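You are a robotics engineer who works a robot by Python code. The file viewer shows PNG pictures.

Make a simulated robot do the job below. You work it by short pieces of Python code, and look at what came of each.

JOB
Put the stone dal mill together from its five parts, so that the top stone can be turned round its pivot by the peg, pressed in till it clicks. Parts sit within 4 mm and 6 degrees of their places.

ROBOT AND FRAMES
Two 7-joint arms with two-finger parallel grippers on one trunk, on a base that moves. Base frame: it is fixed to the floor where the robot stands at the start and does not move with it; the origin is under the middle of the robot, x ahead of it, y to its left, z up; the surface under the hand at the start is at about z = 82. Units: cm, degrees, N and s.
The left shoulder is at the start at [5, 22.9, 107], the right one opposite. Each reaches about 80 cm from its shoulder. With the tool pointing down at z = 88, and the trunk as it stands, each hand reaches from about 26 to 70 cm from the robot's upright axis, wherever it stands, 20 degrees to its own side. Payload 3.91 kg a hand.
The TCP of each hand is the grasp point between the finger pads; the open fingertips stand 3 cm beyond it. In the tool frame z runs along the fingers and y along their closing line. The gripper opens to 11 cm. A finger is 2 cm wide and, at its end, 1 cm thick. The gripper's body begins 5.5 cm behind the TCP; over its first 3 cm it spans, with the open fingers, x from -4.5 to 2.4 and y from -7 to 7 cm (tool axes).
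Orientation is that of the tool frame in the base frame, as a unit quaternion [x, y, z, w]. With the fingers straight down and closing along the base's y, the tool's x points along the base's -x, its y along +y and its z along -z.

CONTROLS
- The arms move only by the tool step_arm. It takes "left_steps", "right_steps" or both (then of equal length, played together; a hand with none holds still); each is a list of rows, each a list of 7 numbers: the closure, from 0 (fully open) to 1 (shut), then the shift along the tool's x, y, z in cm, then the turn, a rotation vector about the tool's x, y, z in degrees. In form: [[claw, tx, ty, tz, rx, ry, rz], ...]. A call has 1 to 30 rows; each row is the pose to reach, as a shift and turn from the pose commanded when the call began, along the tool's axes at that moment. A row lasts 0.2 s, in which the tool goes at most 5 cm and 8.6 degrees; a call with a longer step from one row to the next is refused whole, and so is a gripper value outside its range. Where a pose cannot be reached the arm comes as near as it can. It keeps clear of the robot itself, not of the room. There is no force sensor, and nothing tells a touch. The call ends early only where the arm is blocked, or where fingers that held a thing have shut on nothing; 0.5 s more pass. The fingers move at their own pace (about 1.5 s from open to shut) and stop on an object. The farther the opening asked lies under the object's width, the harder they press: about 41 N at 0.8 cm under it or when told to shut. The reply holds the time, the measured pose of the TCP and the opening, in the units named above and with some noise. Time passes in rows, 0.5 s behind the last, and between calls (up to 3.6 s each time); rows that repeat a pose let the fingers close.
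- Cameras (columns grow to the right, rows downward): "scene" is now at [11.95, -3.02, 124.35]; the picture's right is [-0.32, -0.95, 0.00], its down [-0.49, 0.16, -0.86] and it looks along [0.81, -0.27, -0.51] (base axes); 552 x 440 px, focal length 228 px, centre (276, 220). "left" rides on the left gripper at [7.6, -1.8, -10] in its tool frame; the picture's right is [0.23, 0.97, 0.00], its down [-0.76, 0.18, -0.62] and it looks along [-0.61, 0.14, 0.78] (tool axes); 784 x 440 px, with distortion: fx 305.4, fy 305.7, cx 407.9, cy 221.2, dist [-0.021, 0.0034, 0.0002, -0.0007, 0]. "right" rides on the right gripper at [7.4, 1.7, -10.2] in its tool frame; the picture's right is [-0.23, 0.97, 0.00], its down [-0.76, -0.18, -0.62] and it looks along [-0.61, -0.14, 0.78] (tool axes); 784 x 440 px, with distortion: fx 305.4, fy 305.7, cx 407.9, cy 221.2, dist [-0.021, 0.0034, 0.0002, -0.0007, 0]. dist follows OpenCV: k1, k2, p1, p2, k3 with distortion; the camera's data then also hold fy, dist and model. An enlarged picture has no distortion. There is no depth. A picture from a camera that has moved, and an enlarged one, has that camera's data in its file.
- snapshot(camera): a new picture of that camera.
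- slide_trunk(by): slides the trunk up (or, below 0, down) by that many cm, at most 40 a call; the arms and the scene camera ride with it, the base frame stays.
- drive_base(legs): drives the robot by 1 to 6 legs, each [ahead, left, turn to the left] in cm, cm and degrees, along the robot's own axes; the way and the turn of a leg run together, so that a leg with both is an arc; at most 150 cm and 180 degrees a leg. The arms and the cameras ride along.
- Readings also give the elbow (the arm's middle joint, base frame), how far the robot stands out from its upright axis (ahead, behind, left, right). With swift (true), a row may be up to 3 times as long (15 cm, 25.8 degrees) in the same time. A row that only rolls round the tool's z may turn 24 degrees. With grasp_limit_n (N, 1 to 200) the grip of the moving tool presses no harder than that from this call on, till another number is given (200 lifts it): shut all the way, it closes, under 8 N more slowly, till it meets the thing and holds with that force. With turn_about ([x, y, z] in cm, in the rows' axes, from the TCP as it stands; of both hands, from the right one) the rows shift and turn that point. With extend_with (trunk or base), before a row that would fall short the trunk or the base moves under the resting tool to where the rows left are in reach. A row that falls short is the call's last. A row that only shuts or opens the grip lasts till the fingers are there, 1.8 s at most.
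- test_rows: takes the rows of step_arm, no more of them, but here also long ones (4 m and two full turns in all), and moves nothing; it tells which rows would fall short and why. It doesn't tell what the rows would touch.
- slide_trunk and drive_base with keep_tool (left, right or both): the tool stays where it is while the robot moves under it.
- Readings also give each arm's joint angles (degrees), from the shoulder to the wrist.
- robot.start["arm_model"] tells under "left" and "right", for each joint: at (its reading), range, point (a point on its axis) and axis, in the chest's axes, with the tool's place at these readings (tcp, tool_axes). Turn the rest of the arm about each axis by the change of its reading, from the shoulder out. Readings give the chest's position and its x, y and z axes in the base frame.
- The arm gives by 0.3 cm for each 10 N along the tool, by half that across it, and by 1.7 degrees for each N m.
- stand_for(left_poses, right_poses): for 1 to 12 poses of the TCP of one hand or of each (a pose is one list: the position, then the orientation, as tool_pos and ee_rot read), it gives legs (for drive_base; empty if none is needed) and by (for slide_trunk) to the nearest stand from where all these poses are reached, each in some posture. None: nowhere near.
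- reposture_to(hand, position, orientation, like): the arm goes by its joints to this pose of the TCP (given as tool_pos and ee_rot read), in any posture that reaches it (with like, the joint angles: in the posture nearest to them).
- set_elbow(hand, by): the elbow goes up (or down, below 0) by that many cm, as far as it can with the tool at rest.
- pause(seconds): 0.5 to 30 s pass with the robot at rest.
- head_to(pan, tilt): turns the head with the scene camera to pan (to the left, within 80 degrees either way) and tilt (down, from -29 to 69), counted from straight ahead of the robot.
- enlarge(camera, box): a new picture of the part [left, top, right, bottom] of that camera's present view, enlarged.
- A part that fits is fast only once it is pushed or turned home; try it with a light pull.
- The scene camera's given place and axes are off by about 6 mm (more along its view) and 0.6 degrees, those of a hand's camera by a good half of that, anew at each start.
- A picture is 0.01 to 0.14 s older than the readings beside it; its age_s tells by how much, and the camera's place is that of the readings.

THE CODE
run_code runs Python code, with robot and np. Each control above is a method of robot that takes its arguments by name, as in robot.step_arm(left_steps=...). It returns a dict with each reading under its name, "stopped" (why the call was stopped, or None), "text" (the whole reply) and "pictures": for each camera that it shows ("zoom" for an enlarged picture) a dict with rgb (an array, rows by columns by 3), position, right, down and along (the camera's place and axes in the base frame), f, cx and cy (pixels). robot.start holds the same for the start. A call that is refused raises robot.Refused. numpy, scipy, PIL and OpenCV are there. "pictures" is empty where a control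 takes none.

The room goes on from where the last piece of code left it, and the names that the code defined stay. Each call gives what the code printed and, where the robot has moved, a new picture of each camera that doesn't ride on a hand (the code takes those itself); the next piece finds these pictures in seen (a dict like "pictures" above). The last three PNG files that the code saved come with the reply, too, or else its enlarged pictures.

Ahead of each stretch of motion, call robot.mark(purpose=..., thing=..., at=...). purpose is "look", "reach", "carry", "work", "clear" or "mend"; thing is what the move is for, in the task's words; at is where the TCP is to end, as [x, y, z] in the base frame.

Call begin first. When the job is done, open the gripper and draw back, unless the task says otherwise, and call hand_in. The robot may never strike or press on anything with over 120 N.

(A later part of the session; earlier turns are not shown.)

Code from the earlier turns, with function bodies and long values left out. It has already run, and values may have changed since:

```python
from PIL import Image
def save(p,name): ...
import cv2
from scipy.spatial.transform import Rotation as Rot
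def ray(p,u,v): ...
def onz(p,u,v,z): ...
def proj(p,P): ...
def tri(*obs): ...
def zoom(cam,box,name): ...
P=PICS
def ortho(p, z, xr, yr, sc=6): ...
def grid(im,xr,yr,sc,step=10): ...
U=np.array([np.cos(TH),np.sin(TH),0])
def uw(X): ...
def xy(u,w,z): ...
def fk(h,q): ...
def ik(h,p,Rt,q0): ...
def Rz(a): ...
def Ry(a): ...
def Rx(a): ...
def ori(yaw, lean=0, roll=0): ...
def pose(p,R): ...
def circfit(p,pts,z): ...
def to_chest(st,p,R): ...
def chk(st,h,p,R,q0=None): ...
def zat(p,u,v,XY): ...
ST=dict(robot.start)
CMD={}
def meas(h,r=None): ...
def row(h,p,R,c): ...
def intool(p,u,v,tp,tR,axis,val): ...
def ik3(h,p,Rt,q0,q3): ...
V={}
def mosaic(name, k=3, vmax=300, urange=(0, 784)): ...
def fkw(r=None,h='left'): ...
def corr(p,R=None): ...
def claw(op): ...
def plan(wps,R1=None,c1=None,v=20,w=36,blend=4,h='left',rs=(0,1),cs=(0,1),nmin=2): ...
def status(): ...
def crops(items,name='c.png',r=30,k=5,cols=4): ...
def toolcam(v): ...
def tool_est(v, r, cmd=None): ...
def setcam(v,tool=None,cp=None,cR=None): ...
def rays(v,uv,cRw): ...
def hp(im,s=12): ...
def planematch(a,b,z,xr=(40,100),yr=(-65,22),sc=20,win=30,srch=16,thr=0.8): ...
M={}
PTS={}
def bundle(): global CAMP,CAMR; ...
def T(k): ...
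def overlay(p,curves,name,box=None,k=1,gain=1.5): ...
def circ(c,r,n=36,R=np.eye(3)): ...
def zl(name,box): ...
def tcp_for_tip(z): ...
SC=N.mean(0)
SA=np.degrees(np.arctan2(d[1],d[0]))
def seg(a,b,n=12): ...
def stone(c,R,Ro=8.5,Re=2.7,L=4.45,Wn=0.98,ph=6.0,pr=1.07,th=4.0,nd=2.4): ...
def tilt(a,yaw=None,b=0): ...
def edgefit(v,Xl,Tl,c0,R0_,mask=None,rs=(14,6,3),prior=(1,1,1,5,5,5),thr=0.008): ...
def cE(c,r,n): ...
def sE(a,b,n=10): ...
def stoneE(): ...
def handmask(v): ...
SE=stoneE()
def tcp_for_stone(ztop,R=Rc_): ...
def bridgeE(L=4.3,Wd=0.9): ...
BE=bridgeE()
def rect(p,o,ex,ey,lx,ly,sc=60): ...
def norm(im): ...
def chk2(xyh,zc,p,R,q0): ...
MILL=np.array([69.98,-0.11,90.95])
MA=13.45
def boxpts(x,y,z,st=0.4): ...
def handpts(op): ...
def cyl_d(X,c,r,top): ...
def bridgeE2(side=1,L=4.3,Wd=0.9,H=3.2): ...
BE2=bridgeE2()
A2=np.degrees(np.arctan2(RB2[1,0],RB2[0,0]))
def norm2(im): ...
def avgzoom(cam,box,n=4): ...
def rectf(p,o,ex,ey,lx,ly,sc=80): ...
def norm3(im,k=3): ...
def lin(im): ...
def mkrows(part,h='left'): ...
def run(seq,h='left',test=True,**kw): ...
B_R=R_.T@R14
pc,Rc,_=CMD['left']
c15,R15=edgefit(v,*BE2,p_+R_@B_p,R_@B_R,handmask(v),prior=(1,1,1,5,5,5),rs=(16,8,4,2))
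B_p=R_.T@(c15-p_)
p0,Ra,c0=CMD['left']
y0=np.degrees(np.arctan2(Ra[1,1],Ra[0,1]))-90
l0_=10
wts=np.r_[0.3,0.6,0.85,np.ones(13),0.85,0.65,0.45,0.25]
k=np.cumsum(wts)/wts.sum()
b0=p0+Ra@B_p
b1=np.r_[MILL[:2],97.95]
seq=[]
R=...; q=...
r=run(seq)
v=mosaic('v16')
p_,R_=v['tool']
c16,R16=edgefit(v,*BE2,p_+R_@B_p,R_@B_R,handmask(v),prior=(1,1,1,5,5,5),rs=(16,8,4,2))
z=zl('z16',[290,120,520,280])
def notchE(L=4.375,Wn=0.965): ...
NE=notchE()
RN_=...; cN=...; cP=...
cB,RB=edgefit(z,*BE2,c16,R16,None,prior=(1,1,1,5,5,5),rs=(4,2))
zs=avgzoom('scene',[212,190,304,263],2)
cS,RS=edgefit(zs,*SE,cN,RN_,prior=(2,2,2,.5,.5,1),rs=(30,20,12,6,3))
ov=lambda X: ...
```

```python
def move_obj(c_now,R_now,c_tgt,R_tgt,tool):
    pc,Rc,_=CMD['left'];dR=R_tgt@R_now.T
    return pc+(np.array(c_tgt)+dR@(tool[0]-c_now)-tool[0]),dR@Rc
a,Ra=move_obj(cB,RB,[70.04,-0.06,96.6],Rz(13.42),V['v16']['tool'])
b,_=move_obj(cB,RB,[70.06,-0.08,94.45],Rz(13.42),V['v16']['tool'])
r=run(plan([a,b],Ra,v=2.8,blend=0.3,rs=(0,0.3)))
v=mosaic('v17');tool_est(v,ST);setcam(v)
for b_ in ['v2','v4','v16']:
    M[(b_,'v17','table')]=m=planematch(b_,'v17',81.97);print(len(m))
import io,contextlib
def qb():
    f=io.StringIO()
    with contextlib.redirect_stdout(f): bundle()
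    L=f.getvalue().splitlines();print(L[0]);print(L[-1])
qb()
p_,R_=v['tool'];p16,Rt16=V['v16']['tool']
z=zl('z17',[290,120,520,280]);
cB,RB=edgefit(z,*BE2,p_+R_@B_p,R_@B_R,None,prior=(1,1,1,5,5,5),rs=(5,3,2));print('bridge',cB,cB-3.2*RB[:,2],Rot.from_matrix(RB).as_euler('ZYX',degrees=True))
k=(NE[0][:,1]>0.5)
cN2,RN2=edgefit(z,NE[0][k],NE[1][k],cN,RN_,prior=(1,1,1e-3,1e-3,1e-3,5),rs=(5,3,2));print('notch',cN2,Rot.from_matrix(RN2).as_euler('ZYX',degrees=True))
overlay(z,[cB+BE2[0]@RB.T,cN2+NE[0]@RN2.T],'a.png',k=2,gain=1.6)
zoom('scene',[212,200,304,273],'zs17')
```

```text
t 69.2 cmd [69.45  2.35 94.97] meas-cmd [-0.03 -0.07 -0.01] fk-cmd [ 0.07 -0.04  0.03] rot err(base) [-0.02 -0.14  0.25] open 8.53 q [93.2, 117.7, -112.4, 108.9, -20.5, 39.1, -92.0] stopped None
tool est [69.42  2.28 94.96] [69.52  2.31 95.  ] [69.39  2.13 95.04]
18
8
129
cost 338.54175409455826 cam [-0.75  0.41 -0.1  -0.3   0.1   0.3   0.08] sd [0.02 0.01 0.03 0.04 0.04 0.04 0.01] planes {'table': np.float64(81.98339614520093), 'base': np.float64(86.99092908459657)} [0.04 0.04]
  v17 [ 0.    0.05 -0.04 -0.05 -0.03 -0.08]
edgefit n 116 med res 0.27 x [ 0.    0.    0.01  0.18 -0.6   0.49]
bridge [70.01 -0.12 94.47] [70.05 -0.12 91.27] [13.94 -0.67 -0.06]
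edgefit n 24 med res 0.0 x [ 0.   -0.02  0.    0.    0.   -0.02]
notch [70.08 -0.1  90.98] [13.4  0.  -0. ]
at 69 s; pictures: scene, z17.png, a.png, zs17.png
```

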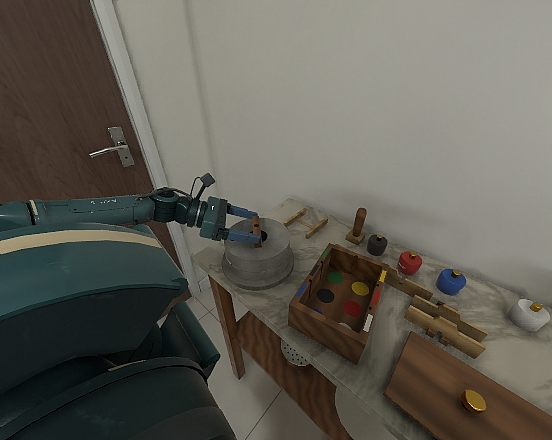

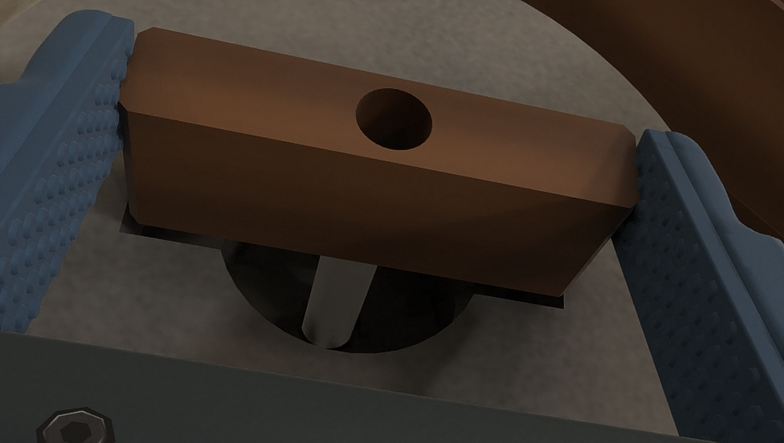

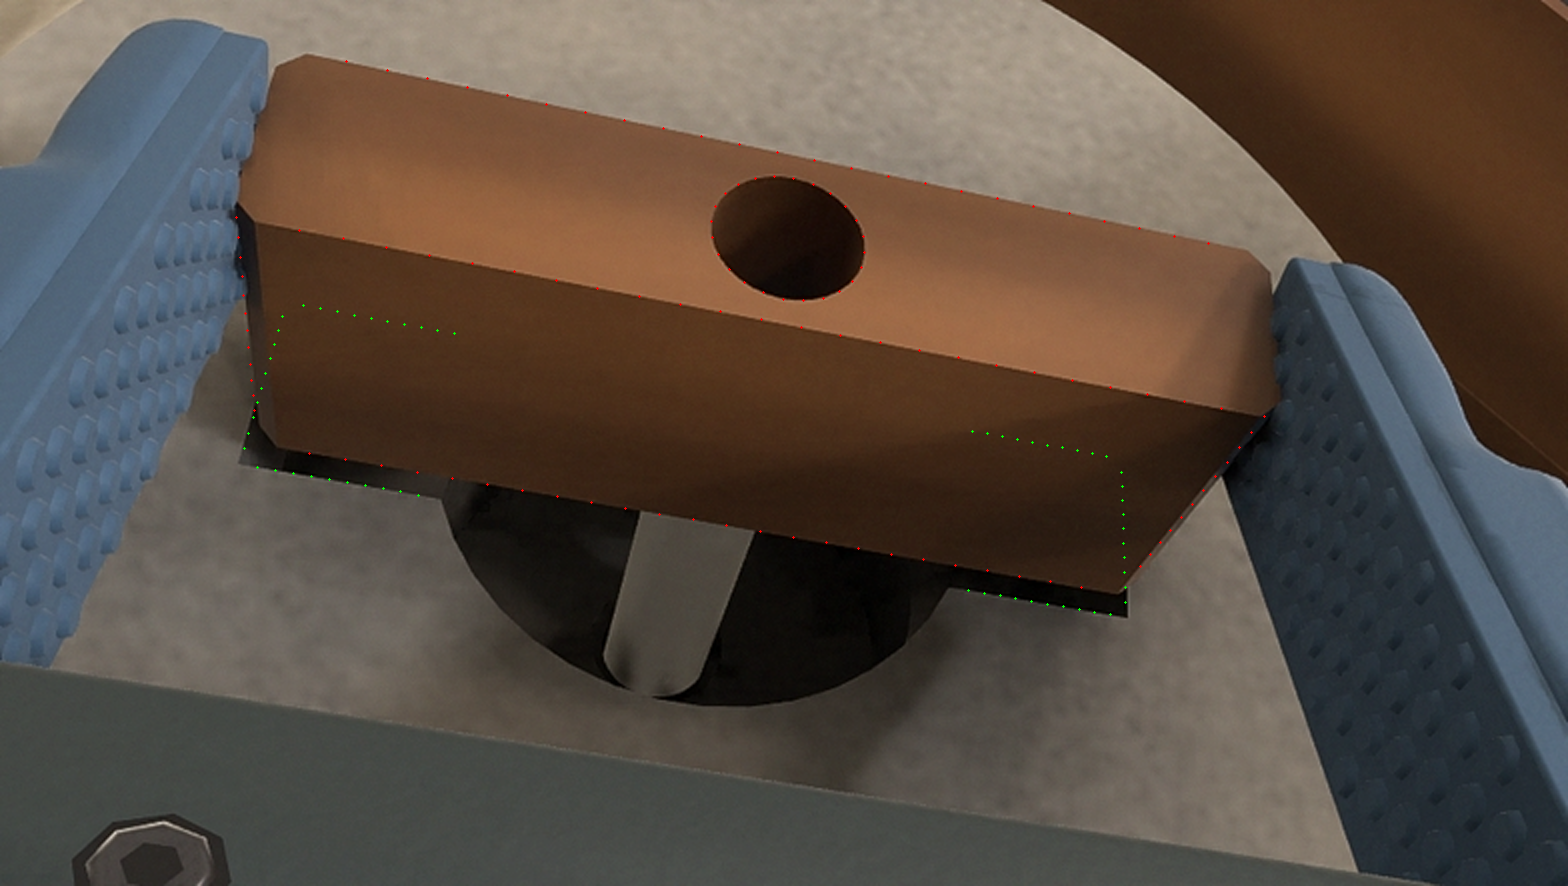

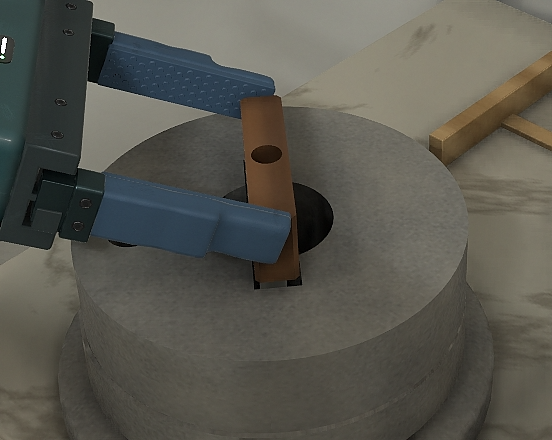

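```python
b,Ra=move_obj(cB,RB,[70.06,-0.09,92.64],Rz(13.6)@Ry(-0.3),V['v17']['tool'])
a=b+[0,0,1.7]
r=run([(a,Ra,1.0)]+[(a+(b-a)*t,Ra,1.0) for t in [0.1,0.25,0.45,0.68,0.88,1]])
v=mosaic('v18');tool_est(v,ST);setcam(v)
for b_ in ['v2','v16']:
    M[(b_,'v18','table')]=m=planematch(b_,'v18',81.97);print(len(m))
qb()
p_,R_=v['tool']
z=zl('z18',[290,120,520,280]);
cB,RB=edgefit(z,*BE2,p_+R_@B_p,R_@B_R,None,prior=(1,1,1,5,5,5),rs=(5,3,2));print('bridge',cB,cB-3.2*RB[:,2],Rot.from_matrix(RB).as_euler('ZYX',degrees=True))
overlay(z,[cB+BE2[0]@RB.T,cN2+NE[0]@RN2.T],'a.png',k=1.5,gain=1.6)
zoom('scene',[200,200,300,280],'zs18')
```

```text
t 71.0 cmd [69.52  2.39 93.14] meas-cmd [0.13 0.02 0.03] fk-cmd [ 0.15 -0.1   0.1 ] rot err(base) [-0.01  0.02 -0.07] open 8.53 q [95.1, 116.3, -116.7, 106.8, -18.7, 39.4, -95.6] stopped None
tool est [69.65  2.41 93.17] [69.66  2.3  93.24] [69.49  2.41 93.15]
19
80
cost 386.71479966450596 cam [-0.76  0.41 -0.09 -0.3   0.12  0.3   0.08] sd [0.02 0.01 0.03 0.03 0.04 0.04 0.01] planes {'table': np.float64(81.97391926396003), 'base': np.float64(86.98226686199969)} [0.04 0.04]
  v18 [-0.03 -0.06 -0.02 -0.09  0.02  0.03]
edgefit n 113 med res 0.24 x [ 0.    0.02  0.02 -0.09 -0.05 -0.01]
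bridge [70.11 -0.09 92.69] [70.09 -0.1  89.49] [12.94  0.4  -0.09]
at 71 s; pictures: scene, z18.png, a.png, zs18.png
```

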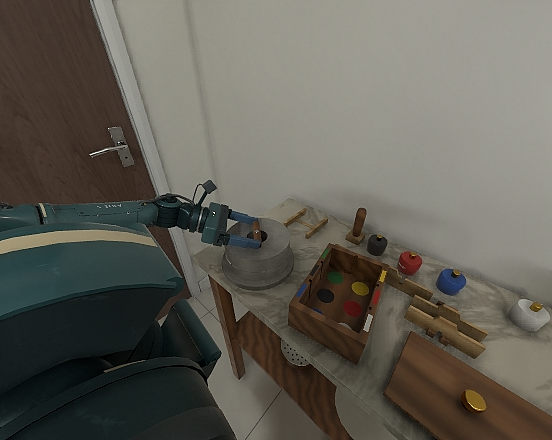

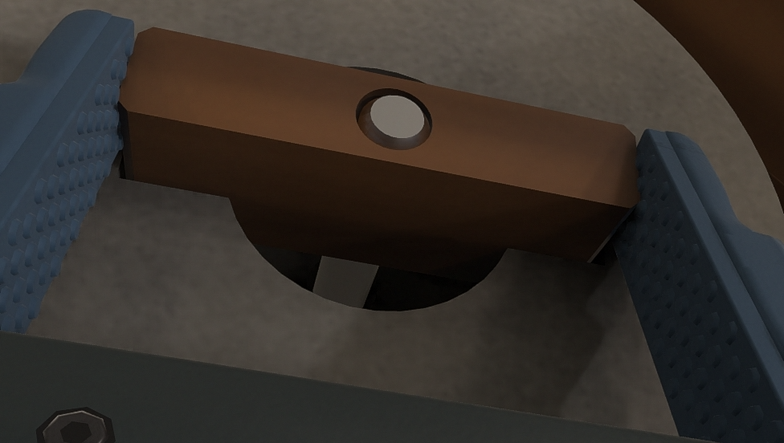

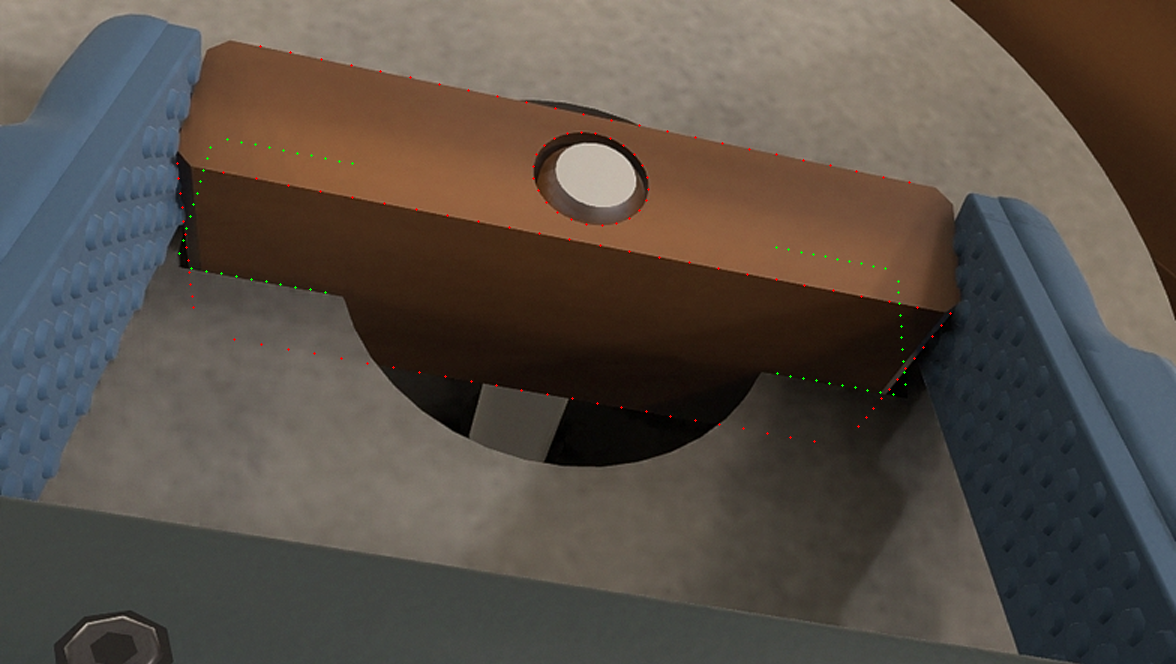

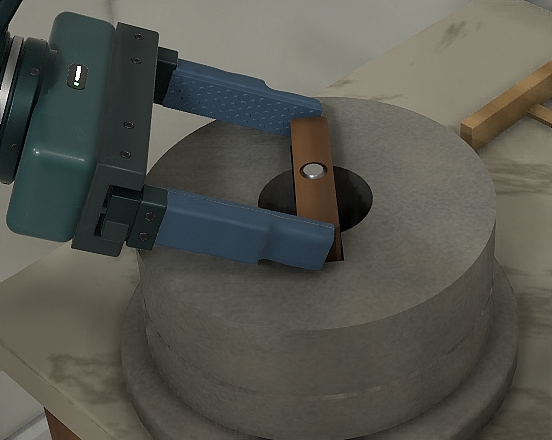

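```python
robot.mark(purpose='clear',thing='wooden bridge',at=[69.5,2.4,98])
pc,Rc,_=CMD['left']
r=run([(pc,Rc,claw(9.6))])
v=mosaic('v19');tool_est(v,ST);setcam(v)
for b_ in ['v18']:
    M[(b_,'v19','table')]=m=planematch(b_,'v19',81.97)[::4];print(len(m))
qb()
z=zl('z19',[290,120,520,280]);
BE3=bridgeE()
cB,RB=edgefit(z,*BE3,np.array([70.06,-0.09,91.78]),Rz(13.4),None,prior=(.3,.3,1,1,1,1),rs=(10,5,3,2));print('bridge',cB,Rot.from_matrix(RB).as_euler('ZYX',degrees=True))
overlay(z,[cB+BE3[0]@RB.T,cN2+NE[0]@RN2.T,circ([70.04,-0.08,92.76],0.45)],'a.png',k=1.5,gain=1.6)
zoom('scene',[200,200,300,280],'zs19')
```

```text
t 71.6 cmd [69.52  2.39 93.14] meas-cmd [0.14 0.03 0.03] fk-cmd [ 0.12 -0.09  0.03] rot err(base) [-0.01  0.02 -0.07] open 9.64 q [95.1, 116.3, -116.8, 106.8, -18.7, 39.4, -95.5] stopped None
tool est [69.66  2.42 93.17] [69.63  2.3  93.17] [69.49  2.41 93.15]
63
cost 396.55032581942396 cam [-0.77  0.42 -0.09 -0.29  0.13  0.3   0.08] sd [0.02 0.01 0.03 0.03 0.04 0.04 0.01] planes {'table': np.float64(81.96501237428683), 'base': np.float64(86.97457850665958)} [0.03 0.04]
  v19 [-0.01 -0.05  0.01 -0.07 -0.03  0.02]
edgefit n 77 med res 0.19 x [-0.02  0.04  0.21  0.23 -0.54  0.05]
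bridge [70.04 -0.05 91.99] [13.45 -0.58  0.1 ]
at 72 s; pictures: scene, z19.png, a.png, zs19.png
```

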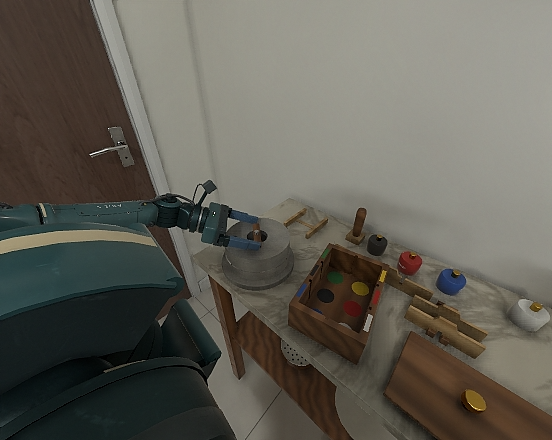

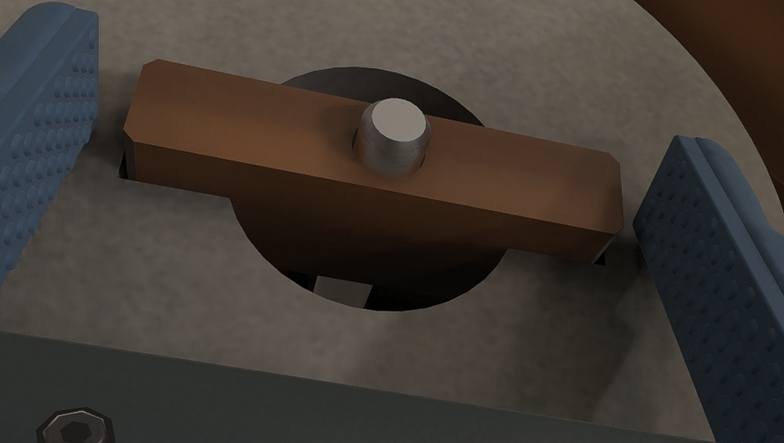

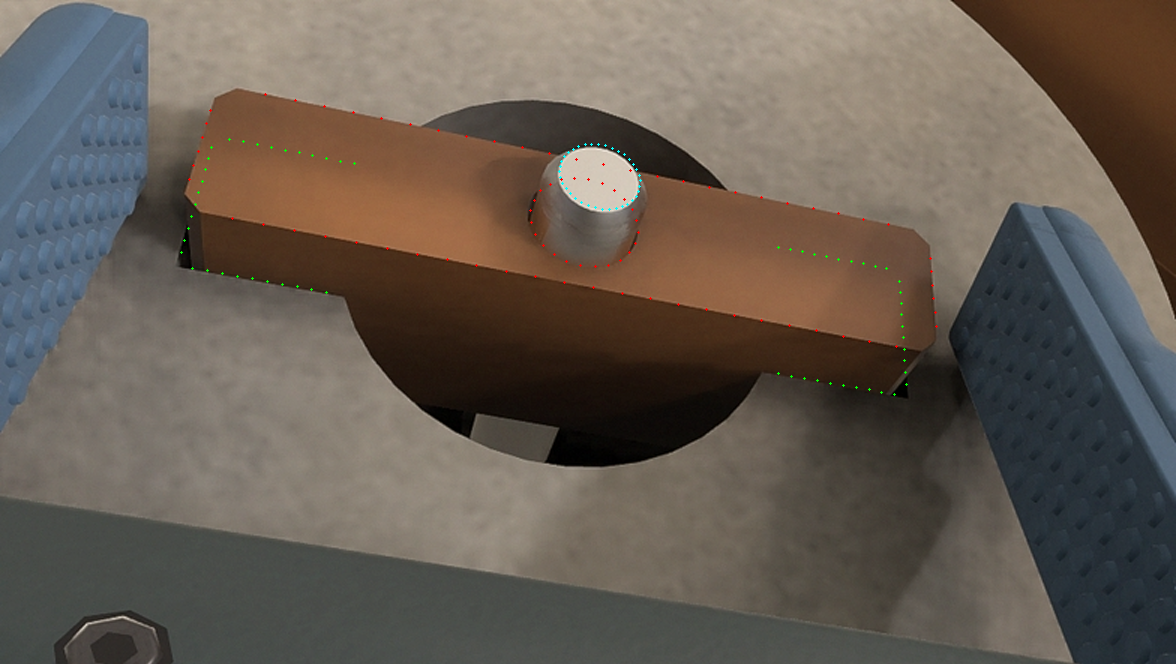

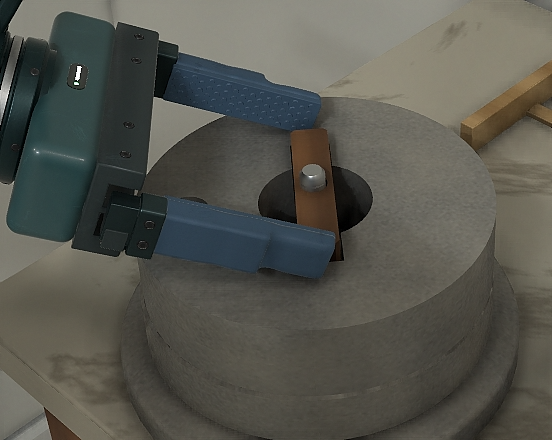

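```python
z=P['z16']
for top,bot in [((436,291),(417,330)),((233,255),(228,297))]:
    A=onz(z,*top,90.98);print('notch floor',zat(z,*bot,A))
A=SC+Rz(SA)@np.array([2.52,0.965,0]);print(zat(V['v2'],1728.6,777.5,A)[0]-SC[2])
A=SC+Rz(SA)@np.array([2.52,-0.965,0]);print(zat(V['v2'],1672,798,A)[0]-SC[2],zat(V['v1'],2030+606/2,20+679/2,A)[0]-SC[2])
overlay(V['v16'],[],'a.png',(1040,20,1280,280),3,gain=2)
overlay(V['v1'],[],'b.png',(1760,350,2040,580),3,gain=2)
Image.fromarray(np.hstack([cv2.resize((255*(V[n]['rgb'][600:780,1210:1430]/255)**0.5*1.4).clip(0,255).astype(np.uint8),None,fx=3,fy=3) for n in ['v6','v9']])).save('c.png')
```

```text
notch floor (np.float64(88.77698605268063), np.float64(0.04120094536167251))
notch floor (np.float64(88.80537244078468), np.float64(0.03858183377966073))
-2.204393442333483
-2.187641111639664 -2.0659668590516844
at 72 s; pictures: a.png, b.png, c.png
```

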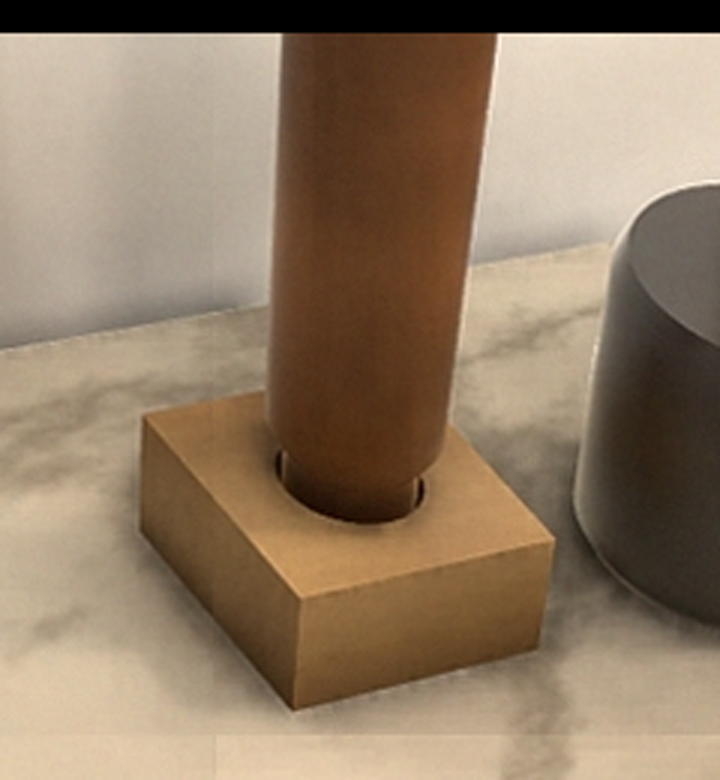

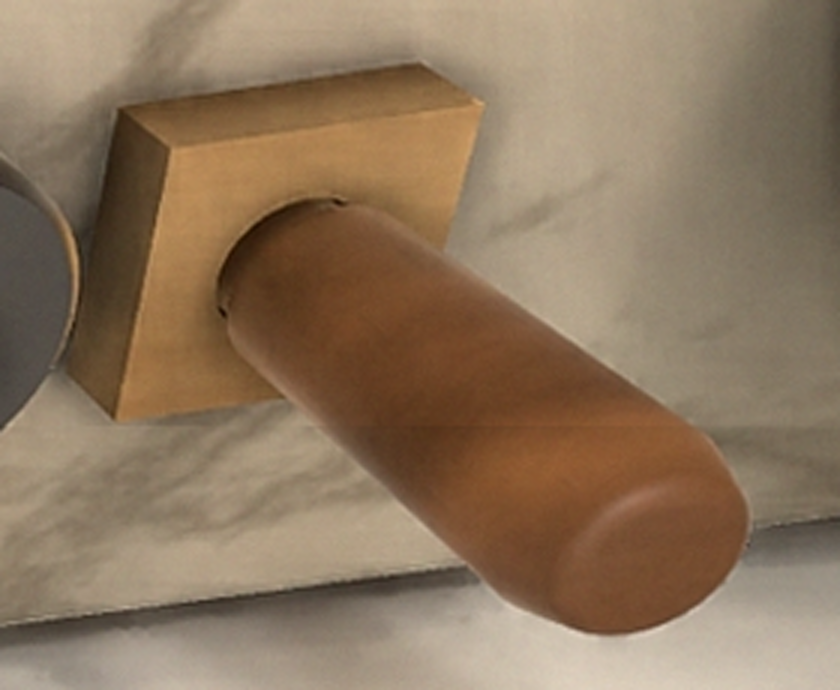

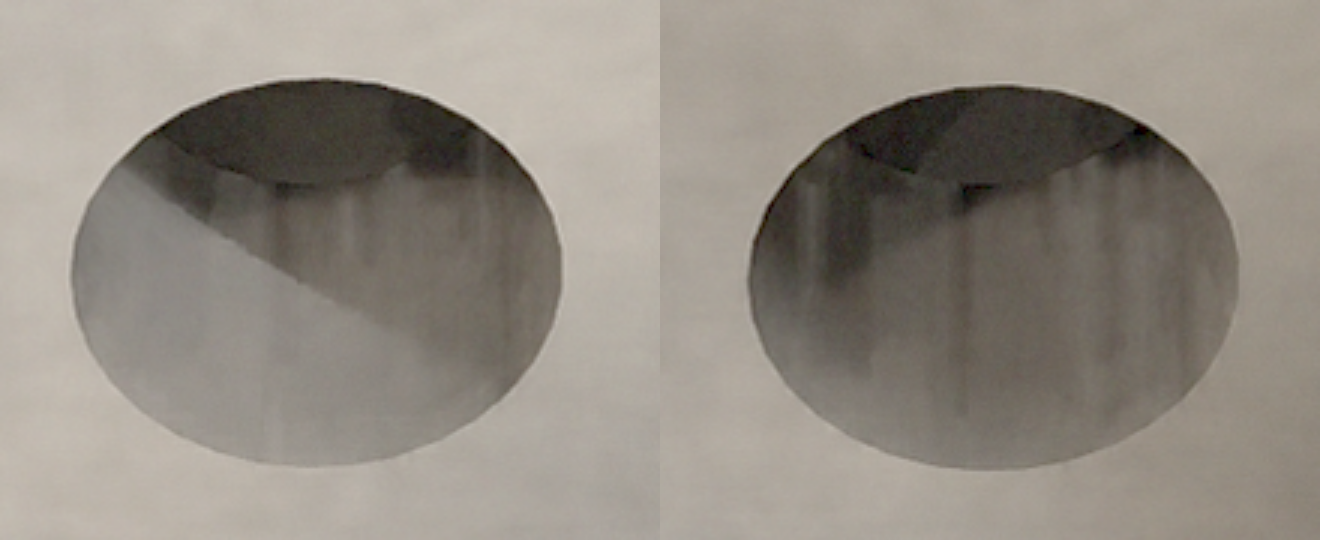

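```python
A=onz(V['v6'],1314,755.5,87.97);print('peg hole floor',zat(V['v6'],1314,662,A)[0]-87.97)
f16=lambda u,v:(1040+(u+.5)/3-.5,20+(v+.5)/3-.5);f1=lambda u,v:(1760+(u+.5)/3-.5,350+(v+.5)/3-.5)
PTS['pa']=[('v16',*f16(301,598)),('v1',*f1(484,102))]
PTS['pb']=[('v16',*f16(555,539)),('v1',*f1(171,149))]
print(T('pa'),T('pb'));zp=(T('pa')[0][2]+T('pb')[0][2])/2
c1=onz(V['v16'],*f16(142,415),zp);c2=onz(V['v1'],*f1(116,421),zp)
PEG=(c1+c2+T('pa')[0]+T('pb')[0])/4;print(PEG)
print('top',zat(V['v1'],*f1(651,555),PEG))
ztop=zat(V['v1'],*f1(651,555),PEG)[0]
cs=[circ(np.r_[PEG[:2],ztop],0.95),circ(np.r_[PEG[:2],ztop-0.8],1.3),circ(np.r_[PEG[:2],84.8],1.3),circ(PEG,1.0)]
overlay(V['v16'],cs,'a.png',(1040,20,1280,280),3,gain=2)
overlay(V['v1'],cs,'b.png',(1760,350,2040,580),3,gain=2)
for yaw in [-30,-10,10]:
  for lean in [12,18]:
    for nm,X in [('peg',np.r_[PEG[:2],92.5]),('up',np.r_[PEG[:2],96.5]),('hover',np.array([68.7,5.75,103])),('in',np.array([68.7,5.75,98.5]))]:
        print(yaw,lean,nm,chk2((12.16,-8.58,-42.6),113,X,ori(yaw,lean),[90,50,-95,60,-90,85,-120]))
```

```text
peg hole floor -2.165718762799969
(array([ 81.89, -25.61,  83.78]), [0.01, 0.01]) (array([ 79.33, -29.18,  83.77]), [0.0, 0.0])
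[ 82.39 -28.67  83.78]
top (np.float64(92.95134615347786), np.float64(0.014868390211615642))
-30 12 peg (array([  90.,   33.,  -94.,   49.,  -93.,   76., -151.]), np.float64(0.0), array([ 61.58,  -2.23, 112.78]))
-30 12 up (array([  94.,   33.,  -94.,   49.,  -92.,   80., -151.]), np.float64(0.0), array([ 61.54,  -2.2 , 114.59]))
-30 12 hover (array([ 100.,  103.,  -82.,  117.,  -89.,   97., -153.]), np.float64(0.0), array([ 48.41,  30.84, 112.38]))
-30 12 in (array([  96.,  105.,  -87.,  119.,  -92.,   88., -153.]), np.float64(0.0), array([ 47.42,  31.47, 112.47]))
-30 18 peg (array([  90.,   37.,  -95.,   58.,  -97.,   71., -145.]), np.float64(0.0), array([ 62.03,   0.06, 112.83]))
-30 18 up (array([  94.,   37.,  -94.,   58.,  -96.,   75., -145.]), np.float64(0.0), array([ 62.  ,   0.14, 114.55]))
-30 18 hover (array([ 100.,  107.,  -82.,  121.,  -91.,   91., -153.]), np.float64(0.0), array([ 46.74,  31.86, 112.02]))
-30 18 in (array([  96.,  109.,  -87.,  123.,  -95.,   82., -153.]), np.float64(0.0), array([ 45.69,  32.43, 112.26]))
-10 12 peg (array([  90.,   31.,  -96.,   47.,  -95.,   78., -130.]), np.float64(0.0), array([ 61.27,  -3.42, 113.01]))
-10 12 up (array([  94.,   31.,  -95.,   47.,  -94.,   82., -131.]), np.float64(0.0), array([ 61.23,  -3.38, 114.85]))
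-10 12 hover (array([ 100.,  101.,  -81.,  119.,  -92.,   99., -131.]), np.float64(0.0), array([ 49.06,  30.4 , 112.57]))
-10 12 in (array([  96.,  104.,  -86.,  120.,  -96.,   91., -131.]), np.float64(0.0), array([ 48.12,  31.03, 112.61]))
-10 18 peg (array([  91.,   34.,  -97.,   56., -100.,   74., -123.]), np.float64(0.0), array([ 61.7 ,  -1.67, 113.17]))
-10 18 up (array([  95.,   34.,  -97.,   56.,  -99.,   78., -124.]), np.float64(0.0), array([ 61.66,  -1.57, 114.96]))
-10 18 hover (array([ 100.,  104.,  -81.,  123.,  -96.,   95., -130.]), np.float64(0.0), array([ 47.79,  31.24, 112.33]))
-10 18 in (array([  95.,  106.,  -87.,  125., -100.,   86., -129.]), np.float64(0.0), array([ 46.81,  31.83, 112.49]))
10 12 peg (array([  91.,   27.,  -97.,   42.,  -96.,   81., -111.]), np.float64(0.0), array([ 60.72,  -5.19, 113.08]))
10 12 up (array([  94.,   27.,  -97.,   42.,  -95.,   85., -112.]), np.float64(0.0), array([ 60.67,  -5.15, 114.97]))
10 12 hover (array([ 100.,   99.,  -82.,  119.,  -94.,  103., -110.]), np.float64(0.0), array([ 50.02,  29.71, 112.77]))
10 12 in (array([  95.,  101.,  -87.,  121.,  -98.,   94., -109.]), np.float64(0.0), array([ 49.14,  30.35, 112.73]))
10 18 peg (array([  91.,   29.,  -99.,   50., -101.,   79., -105.]), np.float64(0.0), array([ 61.08,  -4.09, 113.3 ]))
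10 18 up (array([  95.,   30.,  -98.,   50., -100.,   83., -106.]), np.float64(0.0), array([ 61.03,  -3.98, 115.16]))
10 18 hover (array([  99.,  101.,  -82.,  123.,  -99.,  101., -108.]), np.float64(0.0), array([ 49.35,  30.2 , 112.65]))
10 18 in (array([  95.,  103.,  -87.,  125., -104.,   92., -107.]), np.float64(0.0), array([ 48.47,  30.81, 112.67]))
at 72 s; pictures: a.png, b.png
```

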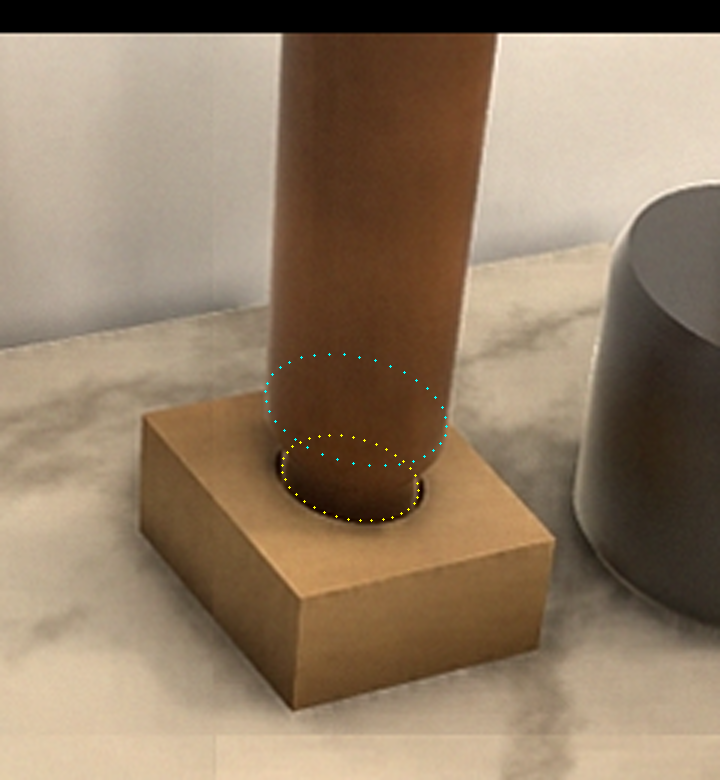

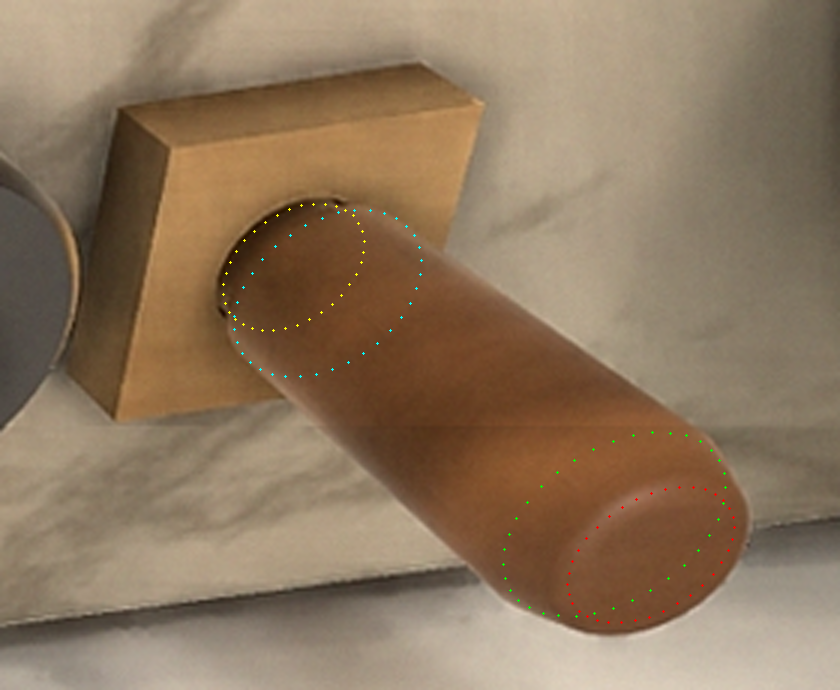

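```python
Rg=ori(-22,10);GP=np.r_[PEG[:2],90.3]
robot.mark(purpose='reach',thing='peg',at=list(GP))
CMD['left'][0],CMD['left'][1]=V['v19']['tool']
pc,Rc,c0=CMD['left']
pre=GP+[0,0,7.6]
base=plan([pc+[0,0,8.0],pre+[-1.5,2,3.0],pre],None,claw(5.2),v=11.5,blend=[4,2],cs=(0.15,0.9))
ss=np.cumsum([np.linalg.norm(b[0]-a[0]) for a,b in zip([CMD['left']]+base,base)]);ss/=ss[-1]
tt=np.clip((ss-0.03)/0.92,0,1)
seq=[(b[0],ori(MA+90+(-22-MA-90)*t,-68+78*t),b[2]) for b,t in zip(base,tt)]
print(len(seq),max(np.degrees(Rot.from_matrix(a[1].T@b[1]).magnitude()) for a,b in zip([CMD['left']]+seq,seq)))
HP=np.vstack(list(handpts(9.6).values()));print('max u',max(((s_[0]+HP@s_[1].T)@U).max() for s_ in seq))
r=run(seq,grasp_limit_n=200)
v=mosaic('v20');tool_est(v,ST);setcam(v)
for b_ in ['v1','v2','v16']:
    M[(b_,'v20','table')]=m=planematch(b_,'v20',81.97)[::2];print(len(m))
qb()
cs=[circ(np.r_[PEG[:2],93.15],1.0),circ(np.r_[PEG[:2],92.15],1.3),circ(np.r_[PEG[:2],84.8],1.3),circ(PEG,1.0)]
overlay(v,cs,'v20.png',k=0.6,gain=1.3)
zoom('scene',[210,200,310,280],'zs20')
```

```text
21 8.509626669573978
max u 87.4854002870538
t 76.3 cmd [ 82.39 -28.67  97.9 ] meas-cmd [ 0.02  0.19 -0.05] fk-cmd [ 0.12  0.16 -0.08] rot err(base) [0.06 0.05 0.24] open 5.14 q [93.4, 30.5, -89.6, 44.2, -95.1, 85.4, -145.4] stopped None
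tool est [ 82.41 -28.48  97.85] [ 82.51 -28.52  97.82] [ 82.45 -28.57  97.88]
1
3
5
cost 399.4294423208743 cam [-0.76  0.42 -0.09 -0.29  0.13  0.3   0.08] sd [0.02 0.01 0.03 0.03 0.04 0.04 0.01] planes {'table': np.float64(81.96785201724992), 'base': np.float64(86.97777541703886)} [0.03 0.04]
  v20 [-0.04 -0.03 -0.01  0.02 -0.   -0.01]
at 76 s; pictures: scene, v20.png, zs20.png
```

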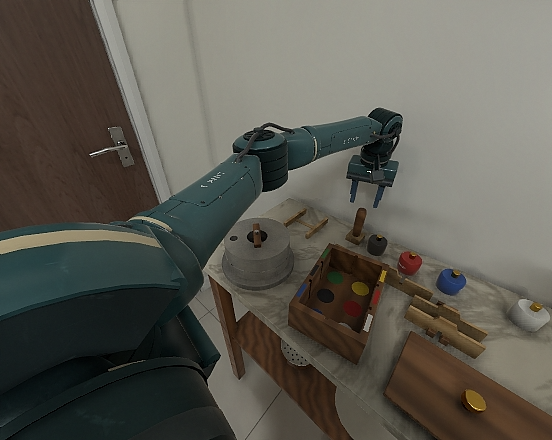

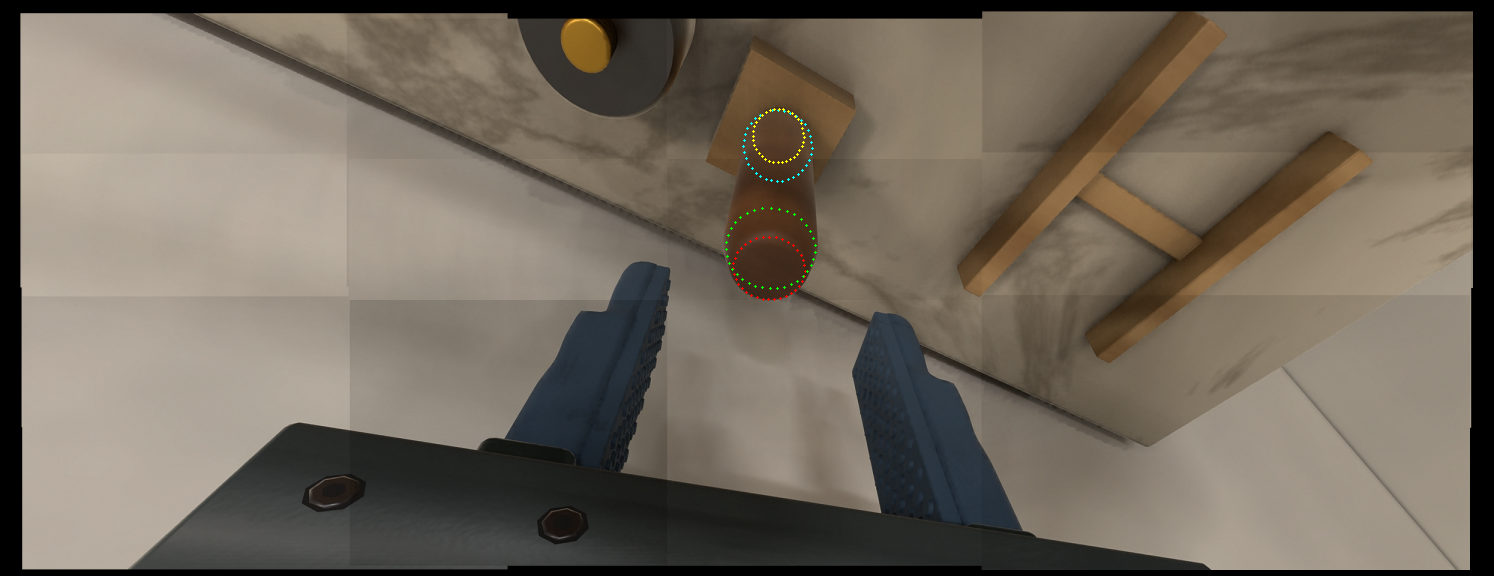

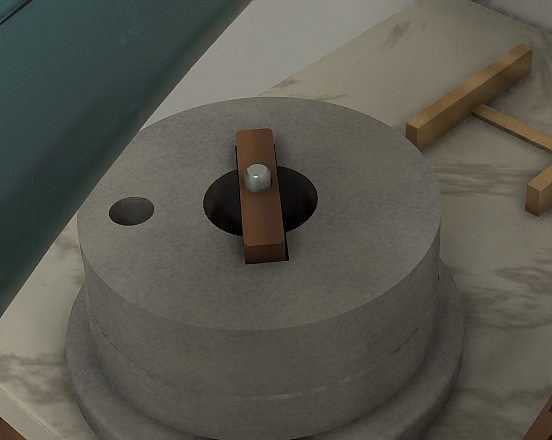

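```python
CMD['left'][0],CMD['left'][1]=V['v20']['tool']
r=run(plan([GP],Rg,claw(3.9),v=11))
r=run([(GP,Rg,1.0)],grasp_limit_n=7)
v=mosaic('v21');tool_est(v,ST);setcam(v)
for b_ in ['v20','v2','v16']:
    M[(b_,'v21','table')]=m=planematch(b_,'v21',81.97,xr=(55,108),yr=(-50,12));print(len(m))
qb()
overlay(v,cs,'v21.png',k=0.6,gain=1.3)
zoom('scene',[310,170,420,258],'zs21')
```

```text
t 77.8 cmd [ 82.39 -28.67  90.3 ] meas-cmd [-0.13  0.02  0.09] fk-cmd [-0.01 -0.08  0.01] rot err(base) [0.07 0.05 0.13] open 3.96 q [86.2, 30.1, -90.4, 43.9, -96.3, 77.9, -144.7] stopped None
t 79.6 cmd [ 82.39 -28.67  90.3 ] meas-cmd [-0.13  0.04  0.09] fk-cmd [ 0.   -0.02  0.02] rot err(base) [-0.12  0.08 -0.25] open 2.68 q [86.2, 30.2, -90.4, 44.0, -96.3, 77.9, -145.2] stopped None
tool est [ 82.26 -28.63  90.39] [ 82.39 -28.7   90.32] [ 82.5  -28.8   90.34]
33
10
10
cost 432.58109281084285 cam [-0.77  0.41 -0.09 -0.3   0.14  0.3   0.08] sd [0.02 0.01 0.03 0.03 0.04 0.04 0.01] planes {'table': np.float64(81.9723004799352), 'base': np.float64(86.98253172181401)} [0.03 0.04]
  v21 [-0.04 -0.02 -0.05  0.07 -0.04  0.  ]
at 80 s; pictures: scene, v21.png, zs21.png
```

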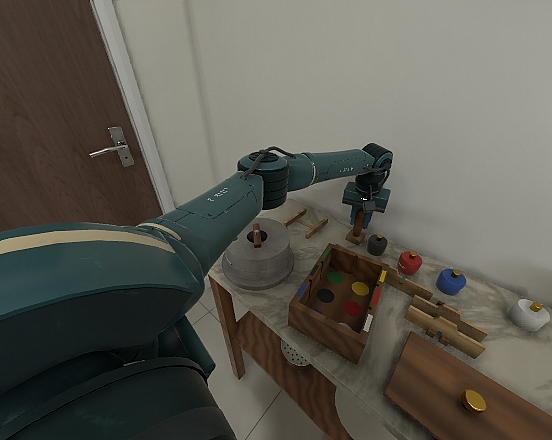

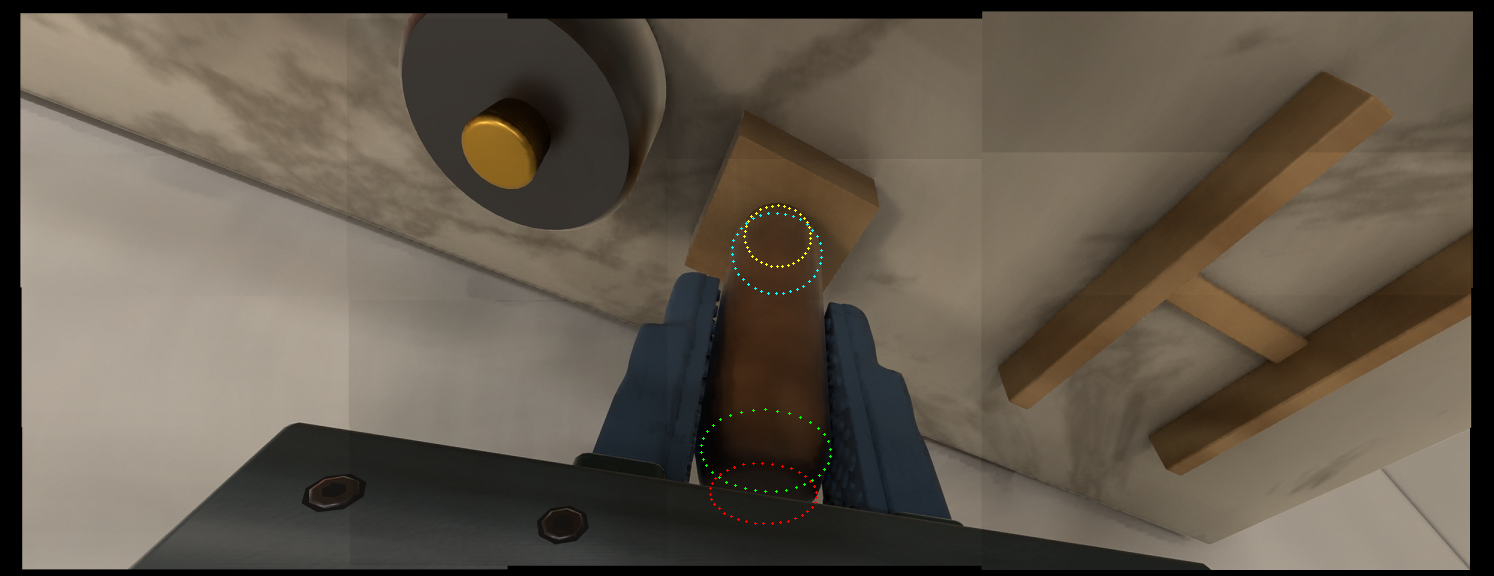

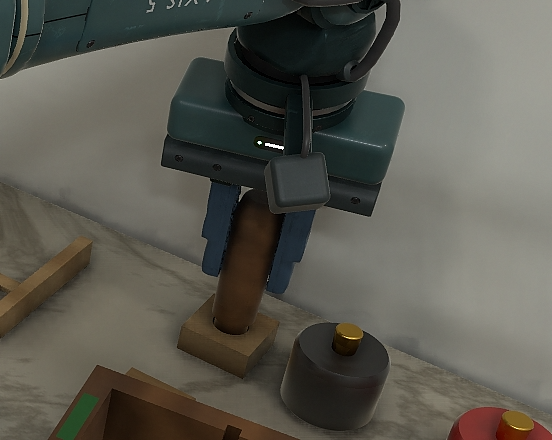

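```python
p_,R_=V['v21']['tool']
G_p=R_.T@(np.r_[PEG[:2],81.97]-p_);G_R=R_.T@Rz(-22);G_p[1]=0;print(G_p)
PH=np.array([70.06,-0.09,90.98])+Rz(13.42)@np.array([0,6,0]);print(PH)
Rh=ori(-10,10);hov=PH+[0,0,1.3]-Rh@G_p
robot.mark(purpose='carry',thing='peg into the top stone',at=list(hov-[0,0,3.5]))
seq=plan([GP+[0,0,7],[77,-15,104],[hov[0],hov[1],104],hov],Rh,v=18,blend=[4,5,3],rs=(0.15,0.85));print(len(seq))
r=run(seq,grasp_limit_n=22)
v=mosaic('v22');tool_est(v,ST);setcam(v)
for b_ in ['v4','v5','v2']:
    M[(b_,'v22','table')]=m=planematch(b_,'v22',81.97,xr=(55,108),yr=(-40,22))[::2];print(len(m))
qb()
p_,R_=v['tool']
def pegcs(tip,R): return [circ(tip,0.8,R=R),circ(tip+R[:,2]*0.4,0.98,R=R),circ(tip+R[:,2]*2.83,1.3,R=R),circ(tip+R[:,2]*11.18,1.0,R=R)]
overlay(v,pegcs(p_+R_@G_p,R_@G_R)+stone([70.06,-0.09,90.98],Rz(13.42),L=4.38)[:1],'v22.png',k=0.6,gain=1.3)
zoom('scene',[185,190,285,270],'zs22')
```

```text
[1.42 0.   8.21]
[68.67  5.75 90.98]
16
t 83.2 cmd [ 68.64   5.75 100.61] meas-cmd [-0.05 -0.04 -0.  ] fk-cmd [-0.16  0.04 -0.05] rot err(base) [ 0.08 -0.03 -0.13] open 2.67 q [103.6, 101.8, -89.3, 118.6, -93.5, 97.1, -131.8] stopped None
tool est [ 68.59   5.71 100.61] [ 68.47   5.79 100.57] [ 68.69   5.66 100.54]
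15
16
5
cost 452.1212145010412 cam [-0.77  0.41 -0.09 -0.3   0.14  0.3   0.08] sd [0.02 0.01 0.03 0.03 0.04 0.04 0.01] planes {'table': np.float64(81.9708039067501), 'base': np.float64(86.98096292746975)} [0.03 0.04]
  v22 [ 0.02 -0.02  0.03  0.03  0.01 -0.  ]
at 83 s; pictures: scene, v22.png, zs22.png
```

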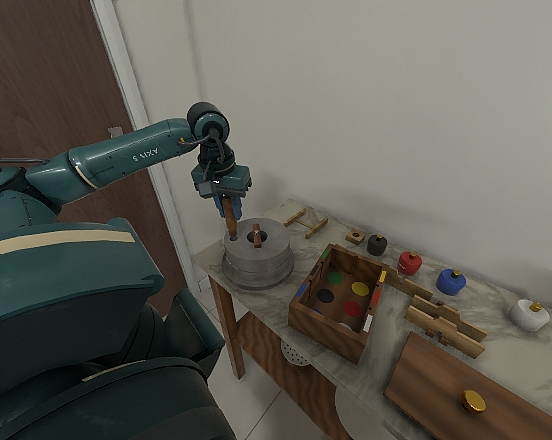

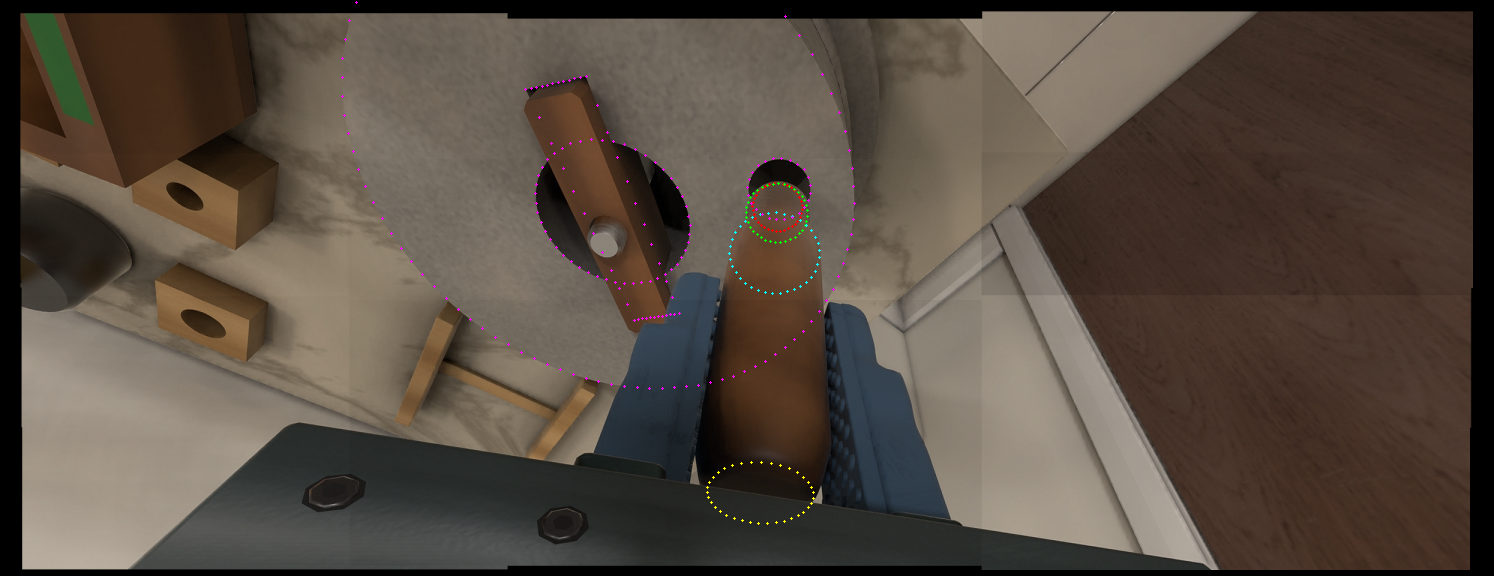

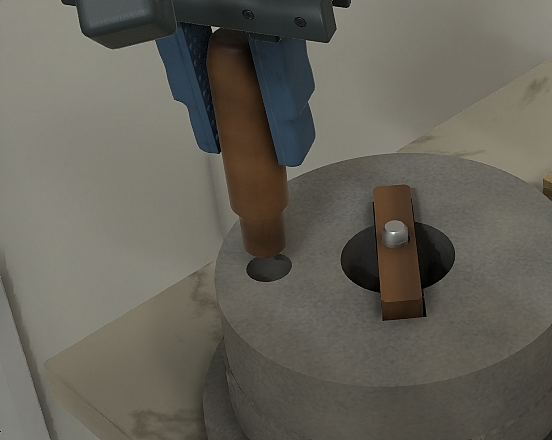

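```python
z=zl('z22',[345,50,480,150])
hE=cE([0,0,0],1.04,72);k=(hE[0]@Rz(-10)[:,0])<0.0
cH,_=edgefit(z,hE[0][k],hE[1][k],PH,np.eye(3),prior=(1,1,1e-3,1e-3,1e-3,1e-3),rs=(8,4,2));print('hole',cH)
tip=p_+R_@G_p;Rpeg=R_@G_R;print('tip',tip,Rpeg[:,2])
u,v_=proj(z,tip)
overlay(z,pegcs(tip,Rpeg)[:3]+[circ(cH,1.04)],'a.png',(u-150,v_-150,u+150,v_+160),3,gain=2)
zs=avgzoom('scene',[205,195,297,268],2);zs['cx']-=.5;zs['cy']-=.5
cN=np.array([70.06,-0.09,90.98]);RN_=Rz(13.42)
cS,RS=edgefit(zs,*SE,cS,RS,prior=(.3,.3,.3,.2,.2,.5),rs=(12,6,3));
ov=lambda X: cS+(X-cN-(cH-PH))@(RS@RN_.T).T
overlay(zs,[ov(x) for x in pegcs(tip,Rpeg)[:3]+[circ(cH,1.04)]],'b.png',(60,100,300,320),4,gain=1.8)
```

```text
edgefit n 35 med res 0.24 x [0.01 0.01 0.   0.   0.   0.  ]
hole [68.67  5.75 90.98]
tip [68.65  5.72 92.26] [-0. -0.  1.]
edgefit n 287 med res 0.21 x [-0.01  0.    0.02  0.02  0.04  0.15]
at 83 s; pictures: z22.png, a.png, b.png
```

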